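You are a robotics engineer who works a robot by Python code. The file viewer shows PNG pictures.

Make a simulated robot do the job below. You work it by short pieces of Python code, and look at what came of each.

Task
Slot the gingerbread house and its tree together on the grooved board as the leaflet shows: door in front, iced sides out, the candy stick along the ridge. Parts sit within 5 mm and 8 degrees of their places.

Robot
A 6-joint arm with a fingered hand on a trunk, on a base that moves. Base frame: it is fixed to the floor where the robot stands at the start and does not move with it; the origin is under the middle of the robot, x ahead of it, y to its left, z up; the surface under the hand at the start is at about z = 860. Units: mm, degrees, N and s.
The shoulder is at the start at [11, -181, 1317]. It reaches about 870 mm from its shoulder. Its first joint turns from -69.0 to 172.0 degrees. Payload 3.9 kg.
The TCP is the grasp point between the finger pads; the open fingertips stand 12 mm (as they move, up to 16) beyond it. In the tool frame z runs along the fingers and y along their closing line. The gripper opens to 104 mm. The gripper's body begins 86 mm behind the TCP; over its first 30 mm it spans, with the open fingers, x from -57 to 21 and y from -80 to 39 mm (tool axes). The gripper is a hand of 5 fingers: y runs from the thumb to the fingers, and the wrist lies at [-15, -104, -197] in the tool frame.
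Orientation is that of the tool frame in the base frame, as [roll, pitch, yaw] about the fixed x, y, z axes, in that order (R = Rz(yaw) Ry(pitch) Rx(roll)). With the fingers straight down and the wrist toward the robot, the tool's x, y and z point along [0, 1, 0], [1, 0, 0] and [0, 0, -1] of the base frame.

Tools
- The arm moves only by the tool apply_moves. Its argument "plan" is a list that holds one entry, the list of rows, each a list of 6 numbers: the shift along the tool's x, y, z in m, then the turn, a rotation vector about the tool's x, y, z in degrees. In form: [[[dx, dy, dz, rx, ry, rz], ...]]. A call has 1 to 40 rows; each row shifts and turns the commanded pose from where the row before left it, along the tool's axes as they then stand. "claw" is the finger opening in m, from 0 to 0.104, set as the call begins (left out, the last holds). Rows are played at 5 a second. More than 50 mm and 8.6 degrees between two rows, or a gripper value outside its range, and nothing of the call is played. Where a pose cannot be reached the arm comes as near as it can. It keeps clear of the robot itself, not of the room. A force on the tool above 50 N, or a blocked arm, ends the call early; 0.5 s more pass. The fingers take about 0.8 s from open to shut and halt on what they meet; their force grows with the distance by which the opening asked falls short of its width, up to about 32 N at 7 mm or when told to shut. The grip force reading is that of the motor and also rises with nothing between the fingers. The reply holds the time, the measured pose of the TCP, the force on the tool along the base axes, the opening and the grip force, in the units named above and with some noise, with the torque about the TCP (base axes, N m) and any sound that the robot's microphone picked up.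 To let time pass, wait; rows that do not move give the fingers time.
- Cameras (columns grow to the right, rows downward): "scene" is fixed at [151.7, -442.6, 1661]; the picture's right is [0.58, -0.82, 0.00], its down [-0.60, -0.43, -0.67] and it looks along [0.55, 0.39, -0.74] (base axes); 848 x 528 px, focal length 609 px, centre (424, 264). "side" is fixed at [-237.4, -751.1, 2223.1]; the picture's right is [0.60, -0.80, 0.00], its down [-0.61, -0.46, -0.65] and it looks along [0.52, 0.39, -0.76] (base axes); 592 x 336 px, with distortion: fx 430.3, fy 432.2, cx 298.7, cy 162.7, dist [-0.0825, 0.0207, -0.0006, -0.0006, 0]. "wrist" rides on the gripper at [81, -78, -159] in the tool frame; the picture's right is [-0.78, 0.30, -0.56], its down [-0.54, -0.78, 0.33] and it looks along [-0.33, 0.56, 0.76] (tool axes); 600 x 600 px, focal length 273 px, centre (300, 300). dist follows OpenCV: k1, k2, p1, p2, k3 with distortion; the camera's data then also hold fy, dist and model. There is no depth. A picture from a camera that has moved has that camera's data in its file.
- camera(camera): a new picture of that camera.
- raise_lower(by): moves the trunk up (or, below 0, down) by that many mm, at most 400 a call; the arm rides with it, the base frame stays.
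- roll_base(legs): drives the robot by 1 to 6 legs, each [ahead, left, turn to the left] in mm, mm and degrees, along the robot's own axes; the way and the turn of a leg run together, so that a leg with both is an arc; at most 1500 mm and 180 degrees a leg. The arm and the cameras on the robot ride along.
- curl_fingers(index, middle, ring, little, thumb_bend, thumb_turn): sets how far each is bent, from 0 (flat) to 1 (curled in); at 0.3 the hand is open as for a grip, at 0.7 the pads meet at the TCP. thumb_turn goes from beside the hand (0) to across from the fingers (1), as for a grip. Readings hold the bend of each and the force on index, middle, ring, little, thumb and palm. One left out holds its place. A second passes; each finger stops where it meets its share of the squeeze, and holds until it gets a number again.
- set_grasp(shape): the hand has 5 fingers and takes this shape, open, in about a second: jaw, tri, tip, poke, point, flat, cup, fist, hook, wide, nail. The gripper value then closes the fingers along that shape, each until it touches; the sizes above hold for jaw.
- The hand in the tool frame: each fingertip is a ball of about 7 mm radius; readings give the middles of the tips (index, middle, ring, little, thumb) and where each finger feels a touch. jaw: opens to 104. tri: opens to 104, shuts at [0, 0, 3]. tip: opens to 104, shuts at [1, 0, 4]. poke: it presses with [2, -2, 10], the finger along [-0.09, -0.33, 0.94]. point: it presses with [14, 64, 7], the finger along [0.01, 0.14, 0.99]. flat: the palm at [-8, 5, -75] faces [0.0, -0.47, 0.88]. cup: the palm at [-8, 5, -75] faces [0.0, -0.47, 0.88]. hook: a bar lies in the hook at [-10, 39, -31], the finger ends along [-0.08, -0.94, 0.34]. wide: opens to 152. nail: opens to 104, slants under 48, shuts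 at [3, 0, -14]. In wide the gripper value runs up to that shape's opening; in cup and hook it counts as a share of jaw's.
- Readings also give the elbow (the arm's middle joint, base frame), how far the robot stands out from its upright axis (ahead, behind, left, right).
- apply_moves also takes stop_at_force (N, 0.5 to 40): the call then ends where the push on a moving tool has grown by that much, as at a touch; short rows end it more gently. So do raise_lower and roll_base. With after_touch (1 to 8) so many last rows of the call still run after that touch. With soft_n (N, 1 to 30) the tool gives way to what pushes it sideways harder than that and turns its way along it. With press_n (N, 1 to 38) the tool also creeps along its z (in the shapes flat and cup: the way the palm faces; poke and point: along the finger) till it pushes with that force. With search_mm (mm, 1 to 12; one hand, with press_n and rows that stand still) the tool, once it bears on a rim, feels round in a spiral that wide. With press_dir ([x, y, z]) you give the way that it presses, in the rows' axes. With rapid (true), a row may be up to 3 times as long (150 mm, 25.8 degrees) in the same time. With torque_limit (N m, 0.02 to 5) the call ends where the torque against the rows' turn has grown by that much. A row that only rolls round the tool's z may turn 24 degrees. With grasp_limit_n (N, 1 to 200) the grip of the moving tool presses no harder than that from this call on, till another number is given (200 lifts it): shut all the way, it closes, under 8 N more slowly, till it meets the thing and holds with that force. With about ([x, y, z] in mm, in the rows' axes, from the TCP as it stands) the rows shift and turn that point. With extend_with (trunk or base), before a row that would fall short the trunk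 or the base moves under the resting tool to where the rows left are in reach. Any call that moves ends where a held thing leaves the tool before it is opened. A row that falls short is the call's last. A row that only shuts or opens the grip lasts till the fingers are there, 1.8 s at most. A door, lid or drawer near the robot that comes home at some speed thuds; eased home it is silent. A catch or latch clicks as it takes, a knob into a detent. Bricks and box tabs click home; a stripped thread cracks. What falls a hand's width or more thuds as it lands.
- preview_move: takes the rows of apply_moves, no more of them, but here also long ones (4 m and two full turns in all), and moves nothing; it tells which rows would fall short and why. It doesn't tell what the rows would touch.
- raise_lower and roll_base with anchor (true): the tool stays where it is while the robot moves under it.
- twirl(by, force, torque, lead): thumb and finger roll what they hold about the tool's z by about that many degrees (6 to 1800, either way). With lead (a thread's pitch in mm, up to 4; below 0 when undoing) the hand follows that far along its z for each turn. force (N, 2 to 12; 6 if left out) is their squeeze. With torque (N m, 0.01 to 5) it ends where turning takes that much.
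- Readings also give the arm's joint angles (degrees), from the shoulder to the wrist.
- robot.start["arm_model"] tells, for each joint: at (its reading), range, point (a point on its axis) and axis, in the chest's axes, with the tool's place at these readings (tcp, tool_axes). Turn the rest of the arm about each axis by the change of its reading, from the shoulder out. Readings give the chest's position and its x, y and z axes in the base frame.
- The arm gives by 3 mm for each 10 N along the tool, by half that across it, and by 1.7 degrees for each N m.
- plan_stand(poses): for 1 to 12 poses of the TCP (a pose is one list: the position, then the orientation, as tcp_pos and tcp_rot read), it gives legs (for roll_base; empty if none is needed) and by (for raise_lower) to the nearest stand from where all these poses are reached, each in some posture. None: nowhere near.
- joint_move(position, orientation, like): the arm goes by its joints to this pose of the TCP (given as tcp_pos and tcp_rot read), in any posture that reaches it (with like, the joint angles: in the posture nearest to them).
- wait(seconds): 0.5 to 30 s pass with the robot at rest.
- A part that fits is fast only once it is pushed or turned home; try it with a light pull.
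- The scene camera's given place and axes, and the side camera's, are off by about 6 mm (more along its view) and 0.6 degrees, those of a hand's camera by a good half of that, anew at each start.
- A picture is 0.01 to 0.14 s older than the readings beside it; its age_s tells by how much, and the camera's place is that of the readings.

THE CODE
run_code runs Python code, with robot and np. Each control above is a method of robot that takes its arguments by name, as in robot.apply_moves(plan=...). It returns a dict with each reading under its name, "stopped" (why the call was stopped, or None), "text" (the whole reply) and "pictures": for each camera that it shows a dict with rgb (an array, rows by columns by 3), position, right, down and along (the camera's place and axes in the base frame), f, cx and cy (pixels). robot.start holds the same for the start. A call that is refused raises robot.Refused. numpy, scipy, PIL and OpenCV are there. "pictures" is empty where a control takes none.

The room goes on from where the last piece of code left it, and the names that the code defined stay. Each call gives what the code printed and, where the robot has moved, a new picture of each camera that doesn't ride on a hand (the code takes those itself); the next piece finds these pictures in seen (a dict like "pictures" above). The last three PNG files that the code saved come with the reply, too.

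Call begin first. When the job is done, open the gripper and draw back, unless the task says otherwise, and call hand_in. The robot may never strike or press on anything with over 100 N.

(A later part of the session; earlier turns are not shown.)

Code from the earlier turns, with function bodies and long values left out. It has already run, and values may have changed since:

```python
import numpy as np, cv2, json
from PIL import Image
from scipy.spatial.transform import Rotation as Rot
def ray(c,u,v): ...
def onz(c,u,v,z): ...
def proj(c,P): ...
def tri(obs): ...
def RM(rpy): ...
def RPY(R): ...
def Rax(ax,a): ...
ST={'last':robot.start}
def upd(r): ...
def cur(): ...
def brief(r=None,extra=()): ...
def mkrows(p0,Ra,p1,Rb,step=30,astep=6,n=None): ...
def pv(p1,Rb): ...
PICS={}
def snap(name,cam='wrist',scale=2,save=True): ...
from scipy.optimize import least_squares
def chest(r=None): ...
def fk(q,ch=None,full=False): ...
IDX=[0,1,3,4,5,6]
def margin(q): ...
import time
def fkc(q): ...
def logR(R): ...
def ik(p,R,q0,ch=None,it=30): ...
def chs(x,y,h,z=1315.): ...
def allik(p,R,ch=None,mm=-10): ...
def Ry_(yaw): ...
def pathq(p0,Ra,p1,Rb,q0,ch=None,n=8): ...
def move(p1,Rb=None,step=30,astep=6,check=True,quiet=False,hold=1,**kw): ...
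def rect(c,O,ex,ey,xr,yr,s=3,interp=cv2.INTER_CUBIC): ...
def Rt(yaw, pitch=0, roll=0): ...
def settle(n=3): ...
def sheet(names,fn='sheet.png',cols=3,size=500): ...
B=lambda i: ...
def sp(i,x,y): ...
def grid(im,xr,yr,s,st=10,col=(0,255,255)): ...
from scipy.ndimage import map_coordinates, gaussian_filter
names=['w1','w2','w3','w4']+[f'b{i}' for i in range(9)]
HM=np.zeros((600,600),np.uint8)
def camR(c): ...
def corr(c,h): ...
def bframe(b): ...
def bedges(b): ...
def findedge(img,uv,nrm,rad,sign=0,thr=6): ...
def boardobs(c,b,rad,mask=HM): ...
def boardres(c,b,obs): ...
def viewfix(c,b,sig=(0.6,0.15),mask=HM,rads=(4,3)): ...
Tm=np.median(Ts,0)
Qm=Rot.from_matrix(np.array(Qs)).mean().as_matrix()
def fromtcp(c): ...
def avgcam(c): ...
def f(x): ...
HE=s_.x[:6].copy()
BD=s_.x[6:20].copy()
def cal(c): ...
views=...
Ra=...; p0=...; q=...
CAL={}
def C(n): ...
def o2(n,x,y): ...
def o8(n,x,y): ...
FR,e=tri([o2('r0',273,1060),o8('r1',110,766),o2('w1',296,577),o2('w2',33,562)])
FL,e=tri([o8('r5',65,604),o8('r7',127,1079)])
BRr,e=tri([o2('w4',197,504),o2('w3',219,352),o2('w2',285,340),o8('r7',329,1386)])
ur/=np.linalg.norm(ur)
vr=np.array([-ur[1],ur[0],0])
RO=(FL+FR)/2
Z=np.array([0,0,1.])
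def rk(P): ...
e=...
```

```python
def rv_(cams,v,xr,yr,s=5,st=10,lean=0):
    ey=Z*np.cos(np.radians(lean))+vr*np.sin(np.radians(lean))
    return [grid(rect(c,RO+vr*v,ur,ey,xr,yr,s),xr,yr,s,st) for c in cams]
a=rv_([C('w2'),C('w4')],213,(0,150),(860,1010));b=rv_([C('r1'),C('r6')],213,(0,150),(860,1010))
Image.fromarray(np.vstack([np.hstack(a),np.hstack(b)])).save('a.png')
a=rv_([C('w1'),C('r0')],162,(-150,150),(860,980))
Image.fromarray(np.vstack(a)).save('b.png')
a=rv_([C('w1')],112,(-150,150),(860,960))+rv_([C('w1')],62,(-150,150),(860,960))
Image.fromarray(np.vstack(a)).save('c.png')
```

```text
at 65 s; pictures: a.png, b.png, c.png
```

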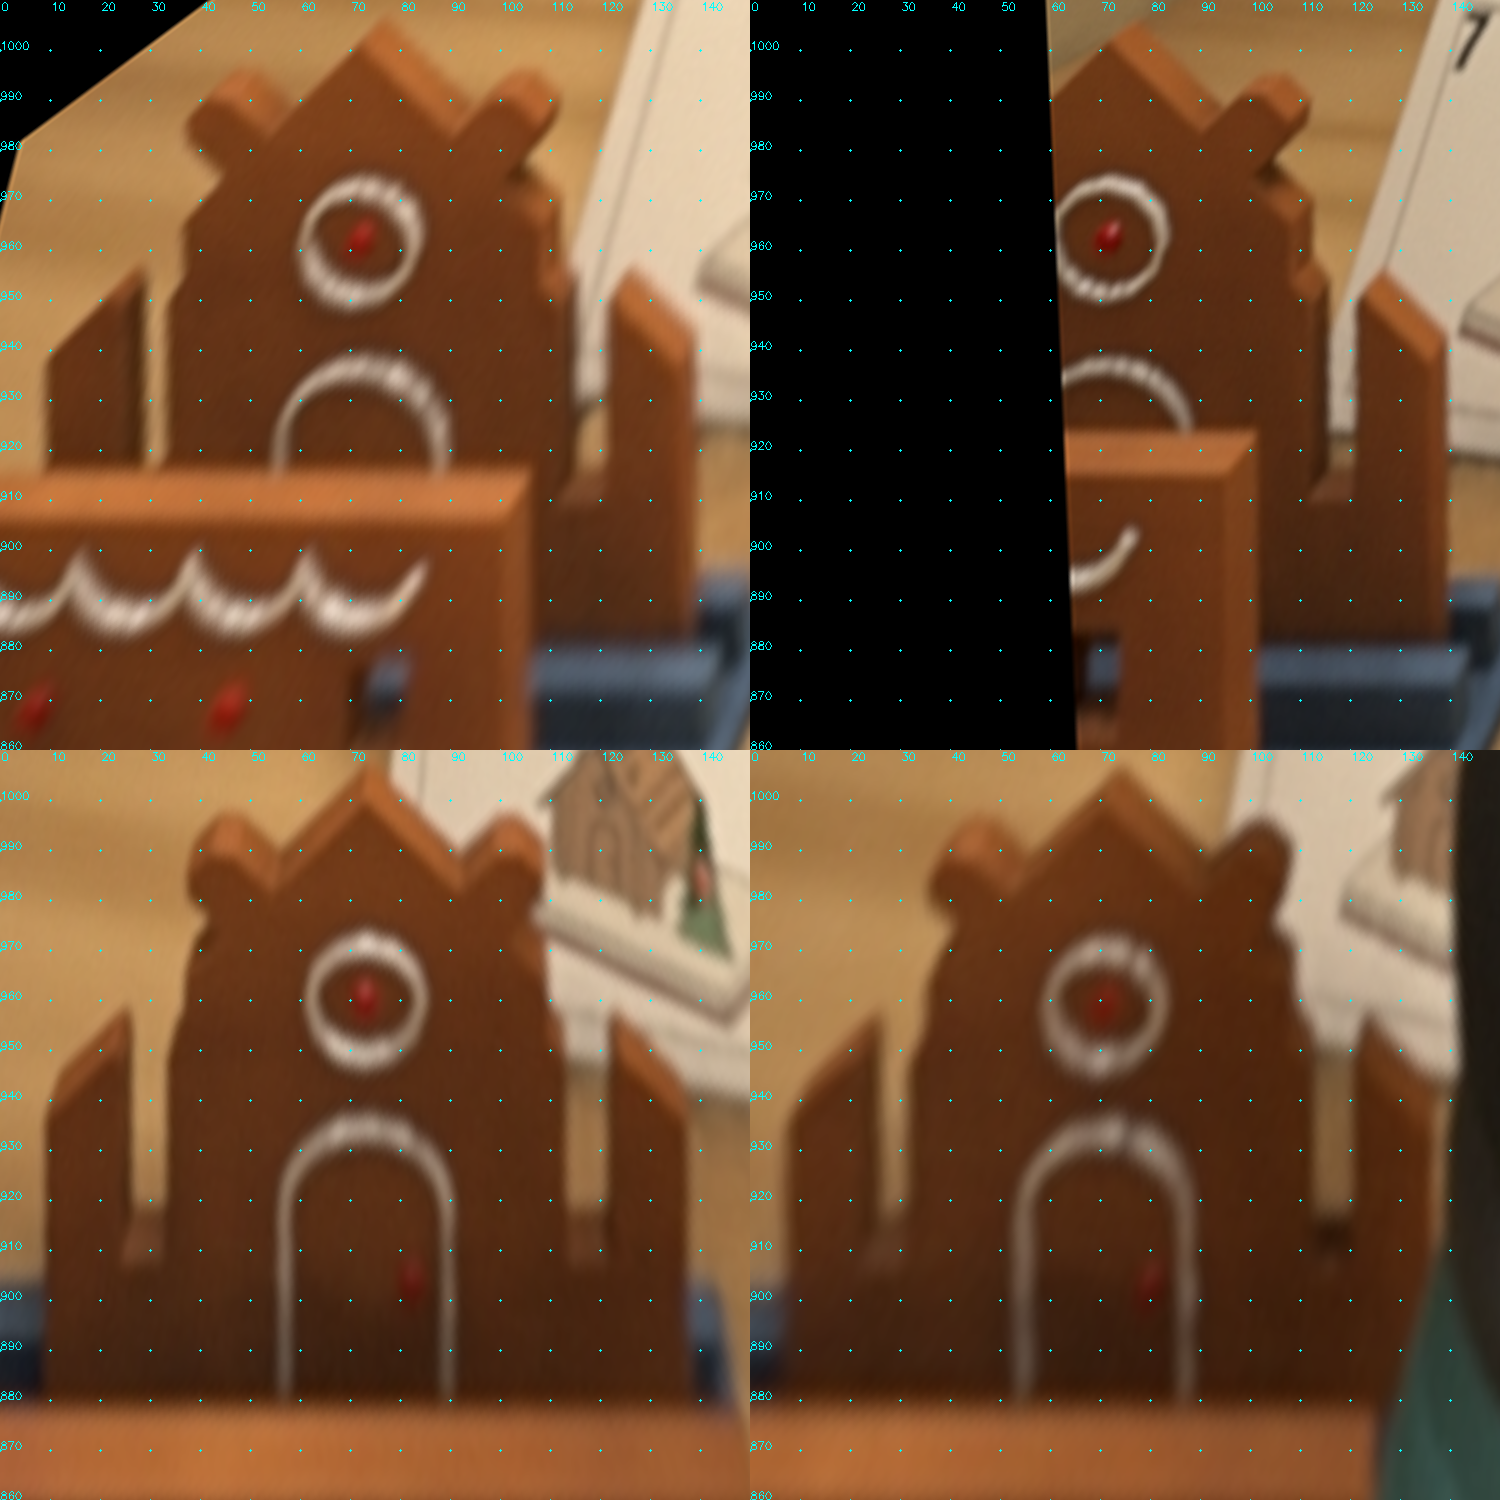

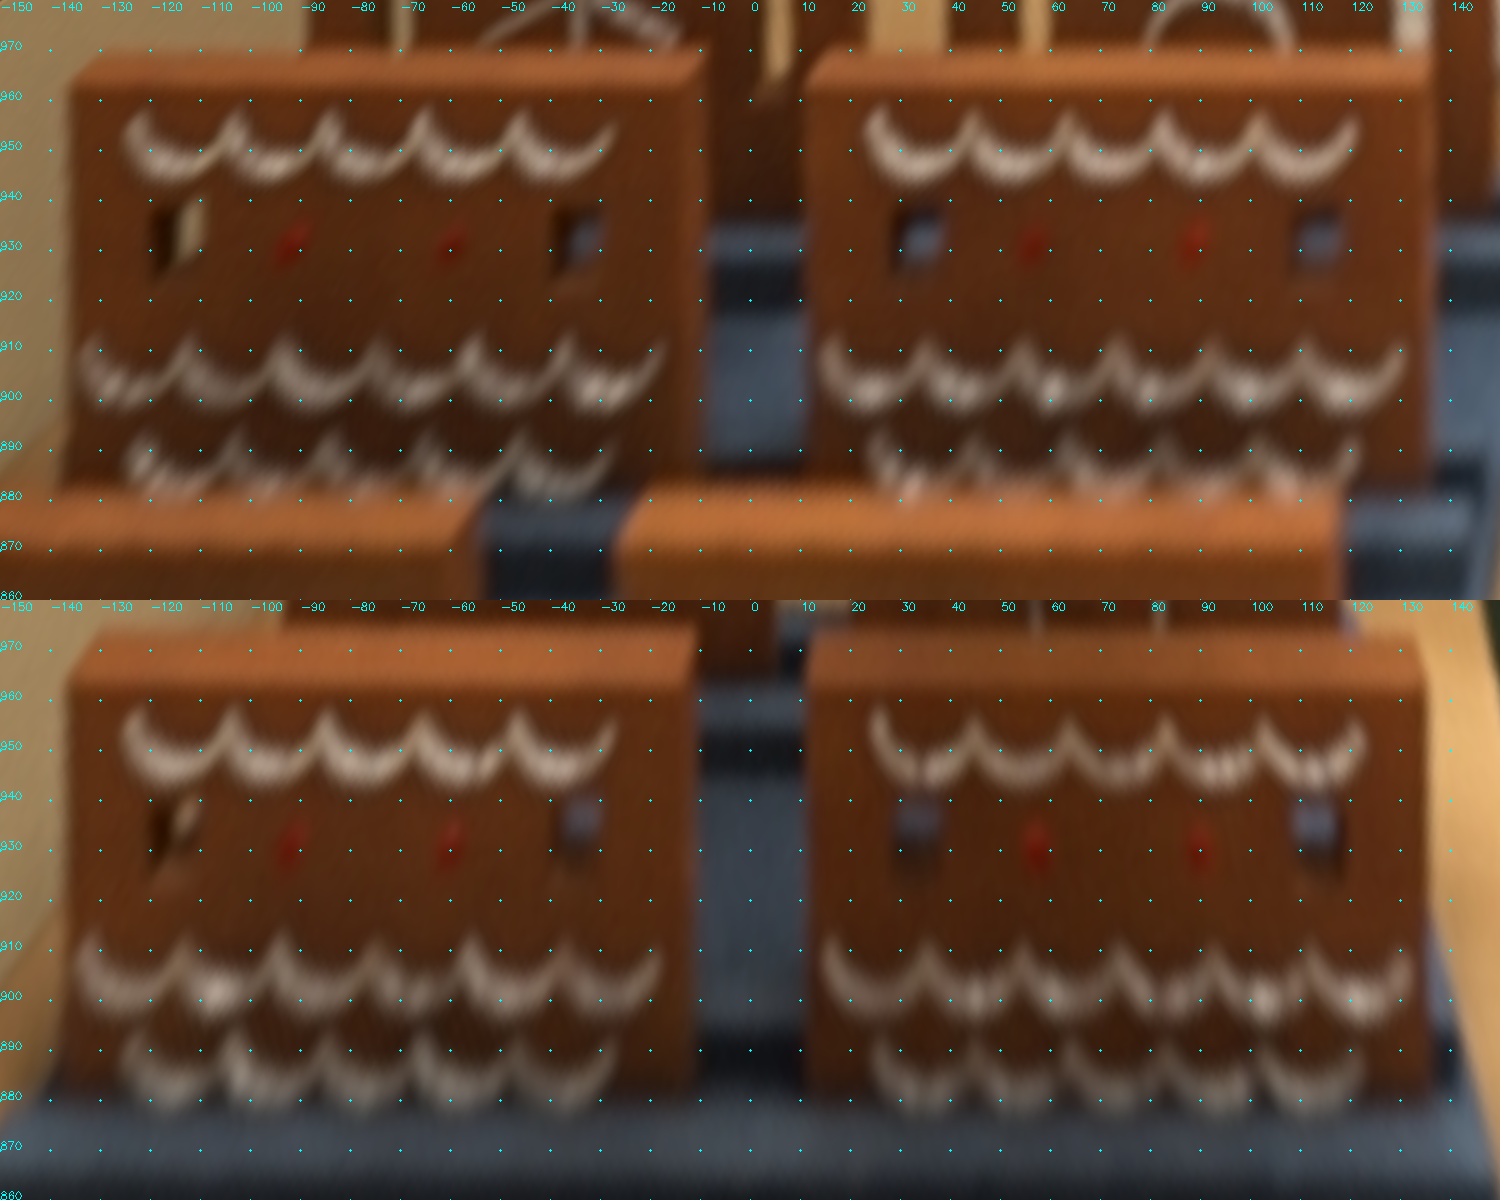

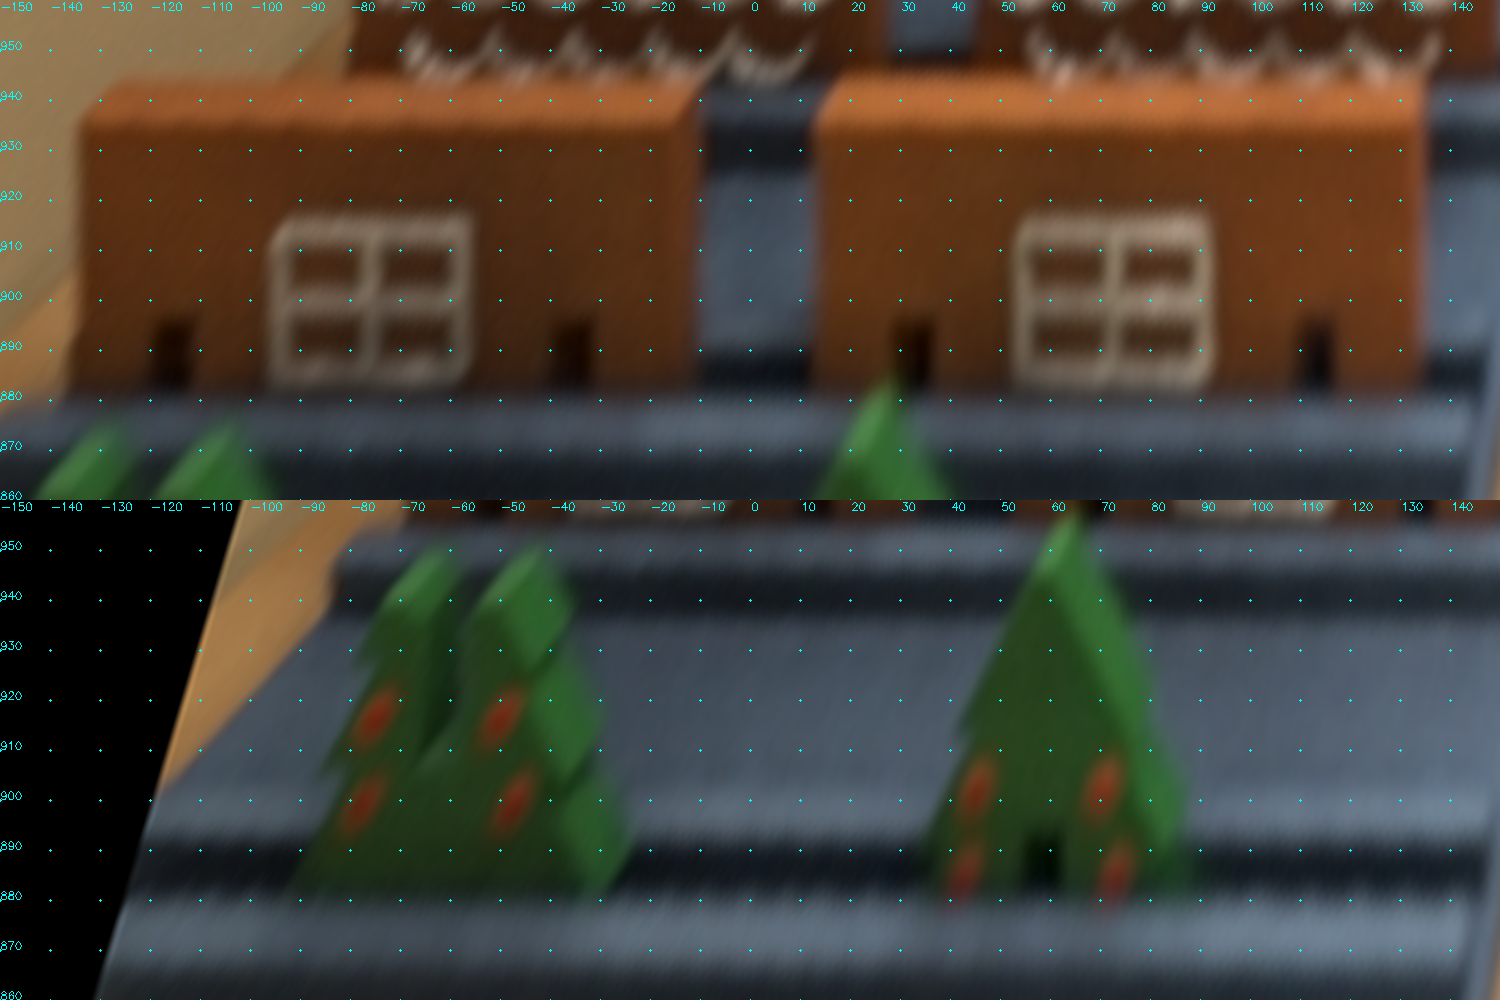

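```python
BO,ub,vb=bframe(BD);ZB=BD[2];print(BO,ub,vb)
def bw(u,v,h): return BO+u*ub+v*vb+h*Z
def rw(u,v,z): return RO+u*ur+v*vr+z*Z
YB=BD[3];YR=np.degrees(np.arctan2(vr[1],vr[0]))
UC=(BD[6]+BD[7])/2;VBK=BD[8];VFR=BD[9]
nT=np.array([0.963,-0.271,0]);lT=np.array([0.271,0.963,0])
print('furniture',onz(robot.start['pictures']['side'],18,290,750),onz(robot.start['pictures']['side'],60,230,900),onz(robot.start['pictures']['side'],22,336,750))
Pb=bw(UC,VBK,105);Ps=rw(-75,217,982)
SEEDS2=[[-59,115,0,70,-25,76,18],[-58,130,0,79,165,-70,-154],[10,60,0,89,94,-110,-114],[-6,64,0,100,-134,110,-31],[30,30,0,60,-90,100,0],[30,30,0,60,80,-100,-130],[-50,120,0,90,70,-70,170]]
def search(P,Rs,seeds,ns,ls,hs,zs=(1315,),top=8):
    res=[]
    for n_ in ns:
      for l_ in ls:
        b=n_*nT+l_*lT
        for h in hs:
          for z in zs:
            ch=chs(b[0],b[1],h,z)
            for key,R in Rs.items():
                wr=P+R@np.array([-15,-104,-197]);sh=ch[0]+ch[1]@[39,-177,0];d=np.linalg.norm(wr-sh)
                if d>650 or d<230: continue
                for q0 in seeds:
                    q,e=ik(P,R,q0,ch,it=18)
                    if e<1 and margin(q)>0: res.append((round(margin(q)),n_,l_,h,z,key,tuple(int(a) for a in q[IDX])))
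    return sorted(set(res),reverse=True)
t=time.time()
res=search(Pb,{0:Rt(YB+180)},SEEDS2,[125],[100,-50,-200,-350],[-10,10,30,50,70])
for r_ in res[:15]:print(r_)
print(time.time()-t)
```

```text
[ 678.02 -218.01  885.11] [-0.38 -0.92  0.  ] [ 0.92 -0.38  0.  ]
furniture [-352.92  466.67  750.  ] [-115.55  432.79  900.  ] [-436.54  299.09  750.  ]
(20, 125, -200, 50, 1315, 0, (-46, 105, 77, -31, 73, 40))
(19, 125, -200, 50, 1315, 0, (-2, 75, 96, 112, -96, -99))
(9, 125, -50, 30, 1315, 0, (-57, 121, 76, -23, 74, 23))
(9, 125, -200, 50, 1315, 0, (3, 66, 72, -82, 106, 59))
(5, 125, -200, 50, 1315, 0, (-44, 119, 89, 159, -65, -131))
(0, 125, -350, 30, 1315, 0, (65, 15, 20, -149, 114, 43))
0.738032341003418
at 65 s; pictures: none, as the robot has not moved
```

```python
move([750,-60,1090],Rt(YR,0,0))
def claw(w,n=4,**kw):
    return upd(robot.apply_moves(plan=[[[0.]*6]*n],claw=w/1000,**kw))
nm=[]
for sh in ['tri','tip','nail','jaw']:
    r=upd(robot.set_grasp(shape=sh))
    for w_ in (30,7):
        r=claw(w_,6);print(sh,w_,r['gripper_width'],r['bend'],r['fingertips'])
    snap('h_'+sh,save=False);nm.append('h_'+sh)
sheet(nm,'a.png',2,700)
```

```text
t 68.1 pos [747.8, -60.0, 1089.9] rot [-179.6, -0.1, 81.4] F [-0.2, 0.2, -0.1] M [-0.01, 0.02, -0.04] w 104.0 g 0.0 ff [0.0, 0.0, 0.0, 0.1, 0.1, 0.0] stop None ('joint angles', [38.4, 9.7, 0.0, 96.7, -12.6, -103.6, 28.1])
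tri 30 29.6 [0.59, 0.59, 0.95, 0.96, 0.59, 1.0] [[8.2, 21.8, 3.5], [-8.3, 21.5, 3.6], [-25.2, -7.0, -56.3], [-35.9, -7.8, -61.9], [-0.3, -23.4, 3.5]]
tri 7 6.3 [0.67, 0.67, 0.95, 0.96, 0.67, 1.0] [[8.1, 9.6, 3.6], [-9.0, 11.0, 3.1], [-25.9, -6.6, -55.4], [-37.0, -7.3, -61.3], [0.0, -12.6, 3.3]]
tip 30 29.2 [0.58, 0.93, 0.95, 0.96, 0.58, 1.0] [[0.0, 21.8, 4.0], [-7.6, -3.8, -47.4], [-25.9, -6.6, -55.4], [-35.6, -8.4, -61.6], [0.1, -22.9, 2.5]]
tip 7 7.3 [0.67, 0.93, 0.95, 0.96, 0.67, 1.0] [[0.5, 10.5, 3.9], [-7.6, -3.8, -47.4], [-25.9, -6.6, -55.4], [-35.6, -8.4, -61.6], [0.1, -11.2, 2.5]]
nail 30 29.3 [0.71, 0.93, 0.95, 0.96, 0.5, 1.0] [[2.1, 22.6, -14.0], [-7.6, -3.8, -47.4], [-25.9, -6.6, -55.4], [-35.6, -8.4, -61.6], [2.6, -22.6, -15.5]]
nail 7 8.3 [0.74, 0.93, 0.95, 0.96, 0.5, 1.0] [[3.3, 10.7, -13.5], [-7.6, -3.8, -47.4], [-25.1, -7.0, -56.5], [-37.0, -7.7, -61.7], [3.0, -12.0, -15.1]]
jaw 30 29.5 [0.58, 0.59, 0.58, 0.58, 0.58, 1.0] [[6.0, 22.4, 4.5], [-10.9, 22.6, 3.9], [-26.9, 22.5, 0.4], [-43.1, 25.1, -11.6], [-0.6, -23.1, 3.4]]
jaw 7 5.8 [0.68, 0.68, 0.67, 0.67, 0.68, 1.0] [[6.4, 9.8, 4.2], [-11.3, 10.0, 3.8], [-26.8, 10.4, -0.4], [-42.0, 13.0, -12.0], [-0.2, -11.0, 3.0]]
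at 90 s; pictures: scene, side, a.png
```

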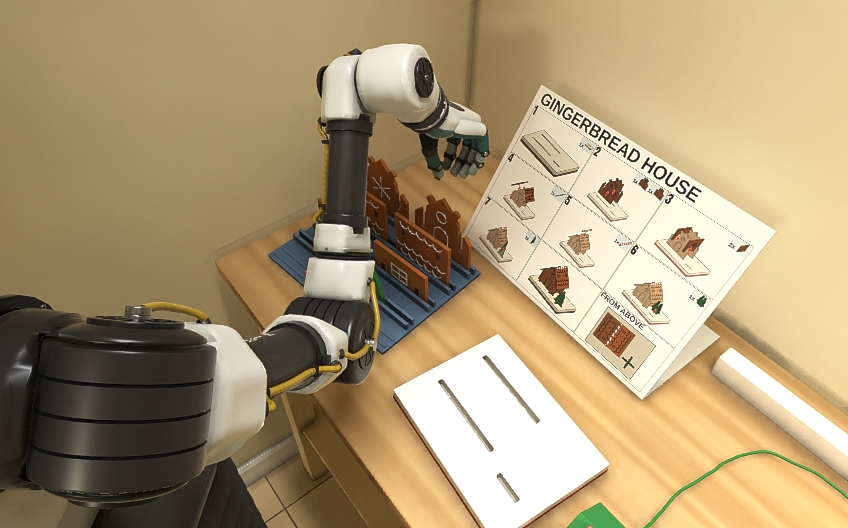

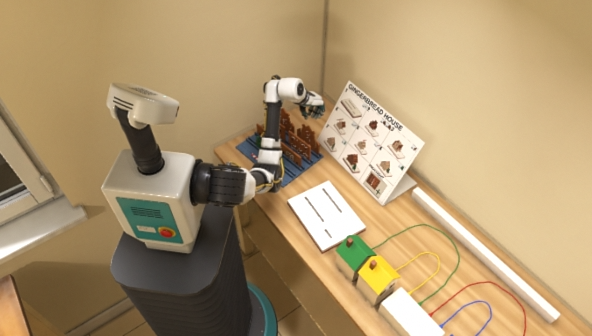

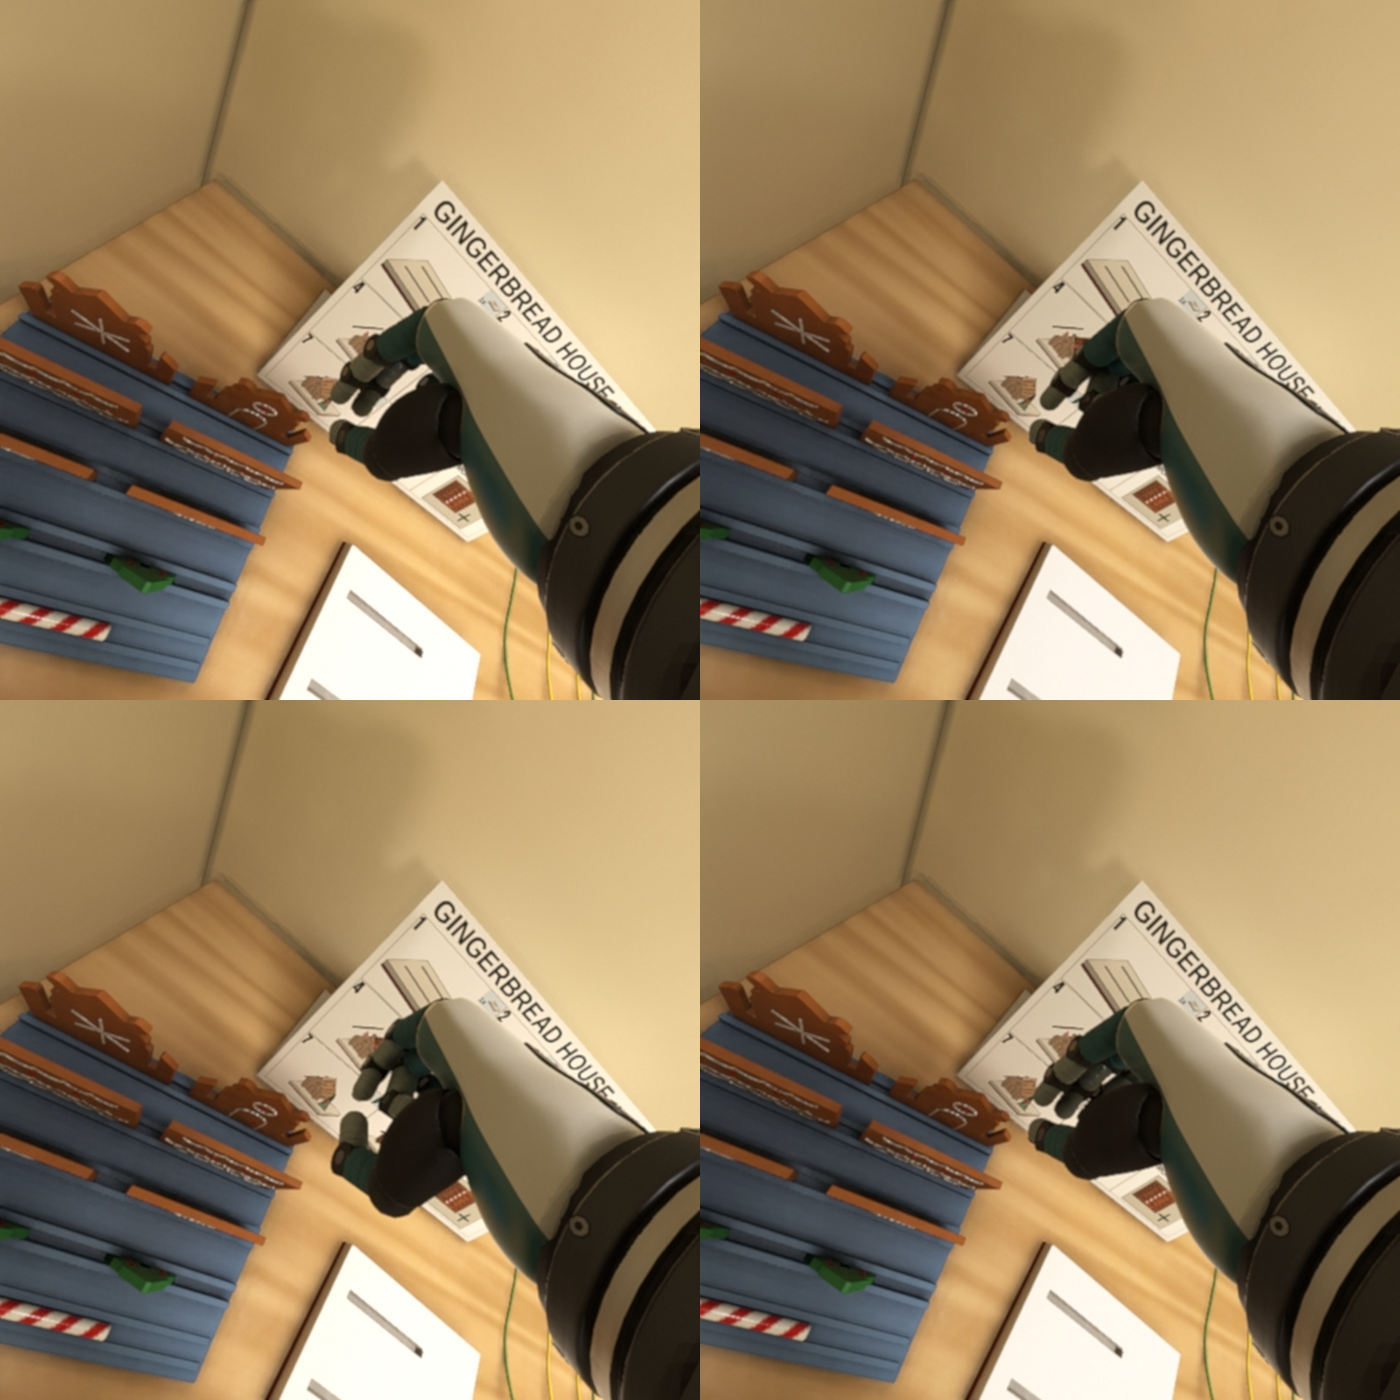

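```python
from matplotlib.path import Path as MPath
```

```text
Traceback (most recent call last):
  File "code24", line 2, in <module>
    from matplotlib.path import Path as MPath
ModuleNotFoundError: No module named 'matplotlib'
at 90 s; pictures: none, as the robot has not moved
```

```python
def inpoly(poly,P):
    x,y=P[:,0],P[:,1];ins=np.zeros(len(P),bool);a=poly;b=np.roll(poly,-1,0)
    for (x0,y0),(x1,y1) in zip(a,b):
        if y0!=y1: ins^=((y0>y)!=(y1>y))&(x<(x1-x0)*(y-y0)/(y1-y0)+x0)
    return ins
def mirror(h): 
    h=[tuple(p) for p in h];return np.array(h+[(-x,z) for x,z in h[::-1] if x!=0],float)
GP=dict(t=6.0,gw=64,H=135,s0=40,s1=49,sb=44,ta=18,tb=27.5,tl=13,ww=60,wh=70,wsw=4.4,wsh=31,rw=62,rh=98,hw=5,h0=23.5,h1=40.5)
def shape(kind,g=None):
    g=g or GP
    if kind=='gable':
        H=g['H'];k=g['tl']/2**.5;c=2/2**.5
        return [mirror([(g['gw'],0),(g['gw'],H-g['gw']),(g['s1'],H-g['s1']),(g['s1'],g['sb']),(g['s0'],g['sb']),(g['s0'],H-52),(36,H-48),(36,H-36),(g['tb'],H-g['tb']),(g['tb']+k-c,H-g['tb']+k-c),(g['tb']+k-c,H-g['tb']+k+c),(g['ta']+k+c,H-g['ta']+k-c),(g['ta']+k-c,H-g['ta']+k-c),(g['ta'],H-g['ta']),(0,H)])]
    if kind=='wall':
        return [mirror([(40-g['wsw'],0),(40-g['wsw'],g['wsh']),(40+g['wsw'],g['wsh']),(40+g['wsw'],0),(g['ww'],0),(g['ww'],g['wh'])])]
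    if kind=='roof':
        H=g['rh'];hs=[np.array([(c-g['hw'],H-g['h1']),(c-g['hw'],H-g['h0']),(c+g['hw'],H-g['h0']),(c+g['hw'],H-g['h1'])],float) for c in (-40,40)]
        return [mirror([(g['rw'],0),(g['rw'],H)])]+hs
    return SH[kind]
SH={}
def solid(loops,P2):
    m=inpoly(loops[0],P2)
    for h in loops[1:]: m&=~inpoly(h,P2)
    return m
def blocked(loops,t,T,cam,X,eps=0.15):
    O,R=T;c=(cam-O)@R;x=(X-O)@R;d=x-c;out=np.zeros(len(X),bool)
    for y in np.linspace(-t/2,t/2,5):
        s=(y-c[1])/np.where(np.abs(d[:,1])<1e-9,1e-9,d[:,1]);ok=(s>0)&((1-s)*np.linalg.norm(d,axis=1)>0.8)
        out|=ok&solid(loops,(c+s[:,None]*d)[:,[0,2]])
    return out
def edgepts(loops,t,samp):
    return np.array([[*(lambda p:(p[0],sd*t/2,p[1]))(loops[l][i]+(loops[l][(i+1)%len(loops[l])]-loops[l][i])*s)] for l,i,s,sd in samp]).reshape(-1,3)
def samples(loops,t,T,cam,sp=4):
    O,R=T;c=(cam-O)@R;S=[];D=[]
    for l,pl in enumerate(loops):
        for i in range(len(pl)):
            a,b=pl[i],pl[(i+1)%len(pl)];L=np.linalg.norm(b-a)
            if L<5: continue
            d=(b-a)/L;m=np.array([d[1],-d[0]]);sv=(c[[0,2]]-a)@m>0
            n=max(1,int((L-4)/sp))
            for sd in (-1,1):
                if not (sv or c[1]*sd>t/2): continue
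                for s in (2+(np.arange(n)+.5)/n*(L-4))/L: S.append((l,i,s,sd));D.append([d[0],0,d[1]])
    return S,np.array(D)
def smooth(c):
    if '_sm' not in c: c['_sm']=[gaussian_filter(c['rgb'][...,k].astype(float),0.6) for k in range(3)]
    return c['_sm']
def cedge(c,uv,nr,rad,thr=5):
    ts=np.arange(-rad-1,rad+1.01,.25);P=uv[:,None,:]+ts[None,:,None]*nr[:,None,:];tg=np.stack([-nr[:,1],nr[:,0]],1)
    val=np.stack([sum(map_coordinates(im,[P[...,1]+k*tg[:,1:2],P[...,0]+k*tg[:,0:1]],order=1,mode='nearest') for k in (-1,0,1))/3 for im in smooth(c)],-1)
    g=np.linalg.norm(val[:,4:]-val[:,:-4],axis=-1);tt=ts[2:-2]
    pk=np.zeros_like(g,bool);pk[:,1:-1]=(g[:,1:-1]>=g[:,:-2])&(g[:,1:-1]>g[:,2:])
    sc=np.where(pk&(g>thr),np.sqrt(g)*np.exp(-0.5*(tt/(0.6*rad))**2),0);k=sc.argmax(1);ok=sc.max(1)>0;t=np.zeros(len(k))
    for i in np.where(ok)[0]:
        a=max(k[i]-4,0);b=min(k[i]+5,len(tt));w_=np.clip(np.minimum(g[i,a:b],g[i,k[i]])-0.7*g[i,k[i]],0,None);t[i]=(w_*tt[a:b]).sum()/w_.sum()
    return uv+t[:,None]*nr,ok
def plateobs(c,kind,T,rad,occ=(),mask=None,g=None,zmin=None,sp=4):
    g=g or GP;loops=shape(kind,g);t=g['t'];O,R=T;S,D=samples(loops,t,T,c['position'],sp)
    Xl=edgepts(loops,t,S);X=O+Xl@R.T;uv=proj(c,X);H,Wi=c['rgb'].shape[:2]
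    ok=(uv[:,0]>6)&(uv[:,0]<Wi-6)&(uv[:,1]>6)&(uv[:,1]<H-6)&((X-c['position'])@c['along']>20)
    if zmin is not None: ok&=X[:,2]>zmin
    if mask is not None: ok&=mask[np.clip(uv[:,1].astype(int),0,H-1),np.clip(uv[:,0].astype(int),0,Wi-1)]==0
    ok&=~blocked(loops,t,T,c['position'],X)
    for k2,T2 in occ: ok&=~blocked(shape(k2,g),t,T2,c['position'],X)
    d=proj(c,X+0.5*D@R.T)-uv;d/=np.linalg.norm(d,axis=1)[:,None]+1e-9;nr=np.stack([d[:,1],-d[:,0]],1)
    # skip edges whose twin on the other face is too near in the picture
    X2=O+(Xl*[1,-1,1])@R.T;sep=np.abs(((proj(c,X2)-uv)*nr).sum(1));both=np.array([(s[0],s[1],s[2],-s[3]) in set(S) for s in S]) if len(S) else np.zeros(0,bool)
    ok&=~(both&(sep<3.0)&(sep>0.7))
    idx=np.where(ok)[0]
    if len(idx)==0: return [],np.zeros((0,2)),np.zeros((0,2))
    m,k=cedge(c,uv[idx],nr[idx],rad);idx=idx[k]
    return [S[i] for i in idx],m[k],nr[idx]
def plateres(c,kind,T,ob,g=None,Xl=None):
    g=g or GP
    if len(ob[0])==0: return np.zeros(0)
    if Xl is None: Xl=edgepts(shape(kind,g),g['t'],ob[0])
    return ((proj(c,T[0]+Xl@T[1].T)-ob[1])*ob[2]).sum(1)
def dT(T,d): return (T[0]+T[1]@d[:3],T[1]@Rot.from_rotvec(np.radians(d[3:6])).as_matrix())
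def overlay(c,parts,box=None,s=3,obs=(),board=False,pts=()):
    H,Wi=c['rgb'].shape[:2];x0,y0,x1,y1=box or (0,0,Wi,H)
    im=np.array(Image.fromarray(c['rgb'][y0:y1,x0:x1]).resize(((x1-x0)*s,(y1-y0)*s),Image.BICUBIC))
    px=lambda uv:tuple(int(round(a)) for a in np.clip(((uv-[x0,y0]+.5)*s-.5)*16,-1e6,1e6))
    for kind,T in parts:
        near=-1 if ((c['position']-T[0])@T[1])[1]<0 else 1
        for pl in shape(kind):
            X=T[0]+np.c_[pl[:,0],np.full(len(pl),near*GP['t']/2),pl[:,1]]@T[1].T
            if ((X-c['position'])@c['along']).min()<10: continue
            uv=proj(c,X)
            for i in range(len(pl)): cv2.line(im,px(uv[i]),px(uv[(i+1)%len(pl)]),(0,255,255),1,cv2.LINE_AA,4)
    if board:
        for P,Q,_ in bedges(BD):
            if min((P-c['position'])@c['along'],(Q-c['position'])@c['along'])>10: cv2.line(im,px(proj(c,P)[0]),px(proj(c,Q)[0]),(0,0,255),1,cv2.LINE_AA,4)
    for ob in obs:
        for m in ob[1]: cv2.circle(im,px(m),20,(255,255,0),-1,cv2.LINE_AA,4)
    for P in pts: cv2.circle(im,px(proj(c,P)[0]),40,(255,0,255),1,cv2.LINE_AA,4)
    return im
RR=np.c_[ur,vr,Z];RB=np.c_[ub,vb,Z]
PARTS={'door':('gable',(rw(72.5,216.5,865),RR)),'snow':('gable',(rw(-75.5,216,865),RR)),'roofR':('roof',(rw(72.5,165.5,865),RR)),'roofL':('roof',(rw(-75.5,165.5,865),RR)),'wallR':('wall',(rw(72.5,115,865),RR)),'wallL':('wall',(rw(-75.5,115,865),RR))}
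Image.fromarray(overlay(C('r0'),PARTS.values(),(50,170,350,470),5)).save('a.png')
```

```text
at 90 s; pictures: a.png
```

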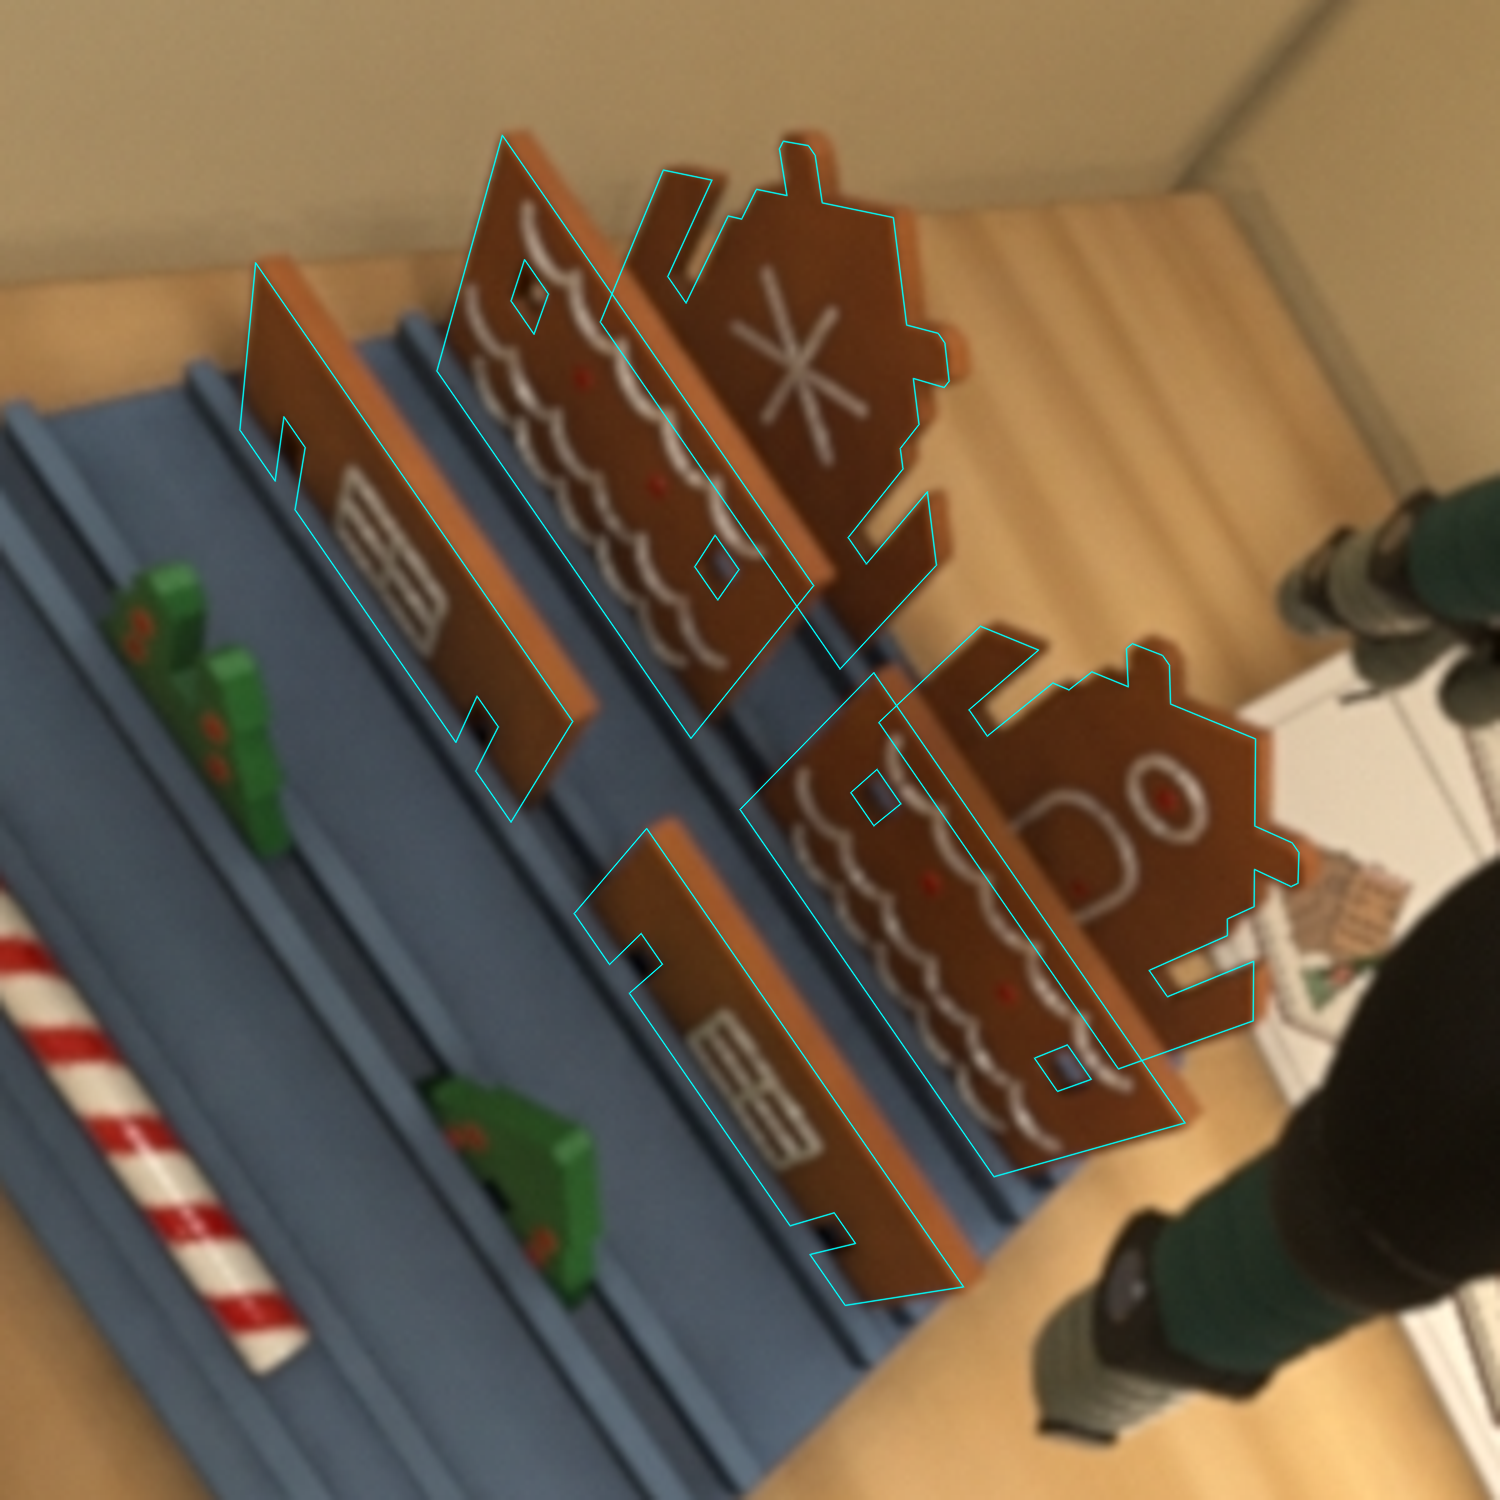

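```python
from scipy.sparse import lil_matrix
allv=names+[f'r{i}' for i in range(8)]
AV={n:avgcam(PICS[n]) for n in allv}
for n in allv: smooth(AV[n])
gk=['t','gw','H','s0','s1','sb','ta','tb','tl','ww','wh','wsw','wsh','rw','rh','hw','h0','h1'];pk=list(PARTS);P0=dict(PARTS)
def unpack(x):
    g=dict(zip(gk,x[20:38]));ps={}
    for i,k in enumerate(pk):
        d=x[38+4*i:42+4*i];ps[k]=(P0[k][0],dT(P0[k][1],np.array([d[0],d[1],0,d[2],0,d[3]])))
    return x[:6],x[6:20],g,ps,x[62:].reshape(-1,6)
X=np.r_[HE,BD,[GP[k] for k in gk],np.zeros(24),np.zeros(6*len(allv))];g0=X[20:38].copy()
t0=time.time()
for rad in (3,2):
    he,bd,g,ps,dv=unpack(X);O1={};O2={}
    for i,n in enumerate(allv):
        c=corr(corr(AV[n],he),dv[i]);O1[n]=boardobs(c,bd,3)
        O2[n]={k:plateobs(c,ps[k][0],ps[k][1],rad,[ps[j] for j in pk if j!=k],HM,g,zmin=893,sp=6) for k in pk}
    def blocks(x):
        he,bd,g,ps,dv=unpack(x);out=[]
        for i,n in enumerate(allv):
            c=corr(corr(AV[n],he),dv[i])
            out.append(np.concatenate([boardres(c,bd,O1[n])*1.6]+[plateres(c,ps[k][0],ps[k][1],O2[n][k],g)*1.6 for k in pk]+[dv[i][:3]/0.45,dv[i][3:]/0.07]))
        out.append(np.r_[he[:3]/[3,3,5],(x[20:38]-g0)/3,x[38:62]/3]);return out
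    bl=blocks(X);Sp=lil_matrix((sum(map(len,bl)),len(X)),dtype=int);a=0
    for i,b in enumerate(bl):
        Sp[a:a+len(b),:62]=1
        if i<len(allv): Sp[a:a+len(b),62+6*i:68+6*i]=1
        a+=len(b)
    from scipy.optimize._numdiff import approx_derivative,group_columns
    f=lambda x:np.concatenate(blocks(x));grp=group_columns(Sp)
    J=approx_derivative(f,X,method='2-point',abs_step=1e-3,sparsity=(Sp,grp)).toarray();r0=f(X);dx=np.zeros(len(X))
    for k in range(10):
        r_=r0+J@dx;w_=1/(1+(r_/1.5)**2);Hs=J.T@(J*w_[:,None]);dx=-np.linalg.solve(Hs+1e-6*np.eye(len(X)),J.T@(w_*r0))
    X=X+dx;print(time.time()-t0,len(r0),np.median(np.abs(f(X)))/1.6)
he,bd,g,ps,dv=unpack(X);sd=np.sqrt(np.diag(np.linalg.inv(Hs)))
print(he,sd[:6]);print(bd,sd[6:20]);print({k:round(v,2) for k,v in g.items()});print(X[38:62].reshape(6,4));print(dv.std(0))
```

```text
11.13621211051941 6893 0.16690013233650056
21.868789434432983 7102 0.15656459393181948
[-0.14 -2.59 -4.38  0.19 -0.41  0.27] [0.39 0.38 0.41 0.04 0.04 0.04]
[ 678.24 -217.09  882.95  -22.45  249.99  189.6    22.03  152.36  -42.92 -123.01    8.73  181.62  224.01 -135.38] [0.32 0.29 0.58 0.05 0.28 0.22 0.08 0.19 0.08 0.14 0.03 0.22 0.27 0.16]
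{'t': np.float64(6.85), 'gw': np.float64(63.28), 'H': np.float64(136.74), 's0': np.float64(39.16), 's1': np.float64(48.93), 'sb': np.float64(45.28), 'ta': np.float64(18.41), 'tb': np.float64(27.23), 'tl': np.float64(14.11), 'ww': np.float64(59.29), 'wh': np.float64(72.18), 'wsw': np.float64(4.4), 'wsh': np.float64(33.38), 'rw': np.float64(61.52), 'rh': np.float64(99.76), 'hw': np.float64(5.1), 'h0': np.float64(22.49), 'h1': np.float64(42.33)}
[[-0.28 -3.08  0.22  0.02]
 [-0.31 -2.82  0.21 -0.05]
 [-0.14 -1.85  0.42  0.07]
 [ 0.04 -2.8  -0.   -0.03]
 [ 0.12 -2.03  0.07  0.06]
 [ 0.02 -2.21  0.08 -0.  ]]
[0.44 0.31 0.49 0.03 0.03 0.04]
at 90 s; pictures: none, as the robot has not moved
```

```python
HE=he.copy();BD=bd.copy();GP.update({k:float(v) for k,v in g.items()});PARTS=ps;CAL={}
DV={n:dv[i] for i,n in enumerate(allv)}
for n in allv: CAL[n]=corr(cal(PICS[n]),DV[n])
BO,ub,vb=bframe(BD);ZB=BD[2];YB=BD[3];UC=(BD[6]+BD[7])/2;VBK=BD[8];VFR=BD[9];RB=np.c_[ub,vb,Z]
def tcp_from_cam(c):
    R=camR(c)@Rot.from_rotvec(np.radians(HE[3:])).as_matrix().T;pos=c['position']-R@HE[:3];Rt_=R@Qm.T;return pos-Rt_@Tm,Rt_
def fitplate(c,kind,T,rads=(6,4,2.5,2),occ=(),mask=None,zmin=None,sig=(3,3,3,4,4,4),Tp=None):
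    Tp=Tp or T;d=np.zeros(6);sig=np.array(sig,float)
    for rad in rads:
        ob=plateobs(c,kind,dT(Tp,d),rad,occ,mask,zmin=zmin,sp=3);Xl=edgepts(shape(kind),GP['t'],ob[0])
        s_=least_squares(lambda d:np.r_[plateres(c,kind,dT(Tp,d),ob,Xl=Xl)/0.5,d/sig],d,loss='cauchy',f_scale=1.5);d=s_.x
    r_=plateres(c,kind,dT(Tp,d),ob);return dT(Tp,d),ob,(len(r_),round(float(np.median(np.abs(r_))),2))
def rel(T,T0): return np.r_[(T[0]-T0[0])@T0[1],np.degrees(logR(T0[1].T@T[1]))]
upd(robot.set_grasp(shape='tri'));claw(30)
Td=PARTS['door'][1];G=Td[0]+Td[1]@[0,0,116]
print(G)
move(G+[0,0,45],Rt(YR));settle(1)
c=cal(snap('p0',save=False));print('tcp est',tcp_from_cam(c)[0])
Image.fromarray(overlay(c,PARTS.values(),(100,200,400,500),4)).save('a.png')
```

```text
[775.47 -42.81 981.  ]
t 94.7 pos [778.3, -42.3, 1025.0] rot [-179.9, 0.1, 81.3] F [-0.5, -1.1, 1.0] M [0.0, 0.0, -0.01] w 28.2 g 0.1 ff [0.0, 0.0, 0.0, 0.0, 0.1, 0.0] stop None ('joint angles', [36.6, 7.8, 0.0, 85.2, -14.5, -90.7, 31.2])
tcp est [ 777.22  -41.92 1024.64]
at 95 s; pictures: scene, side, a.png
```

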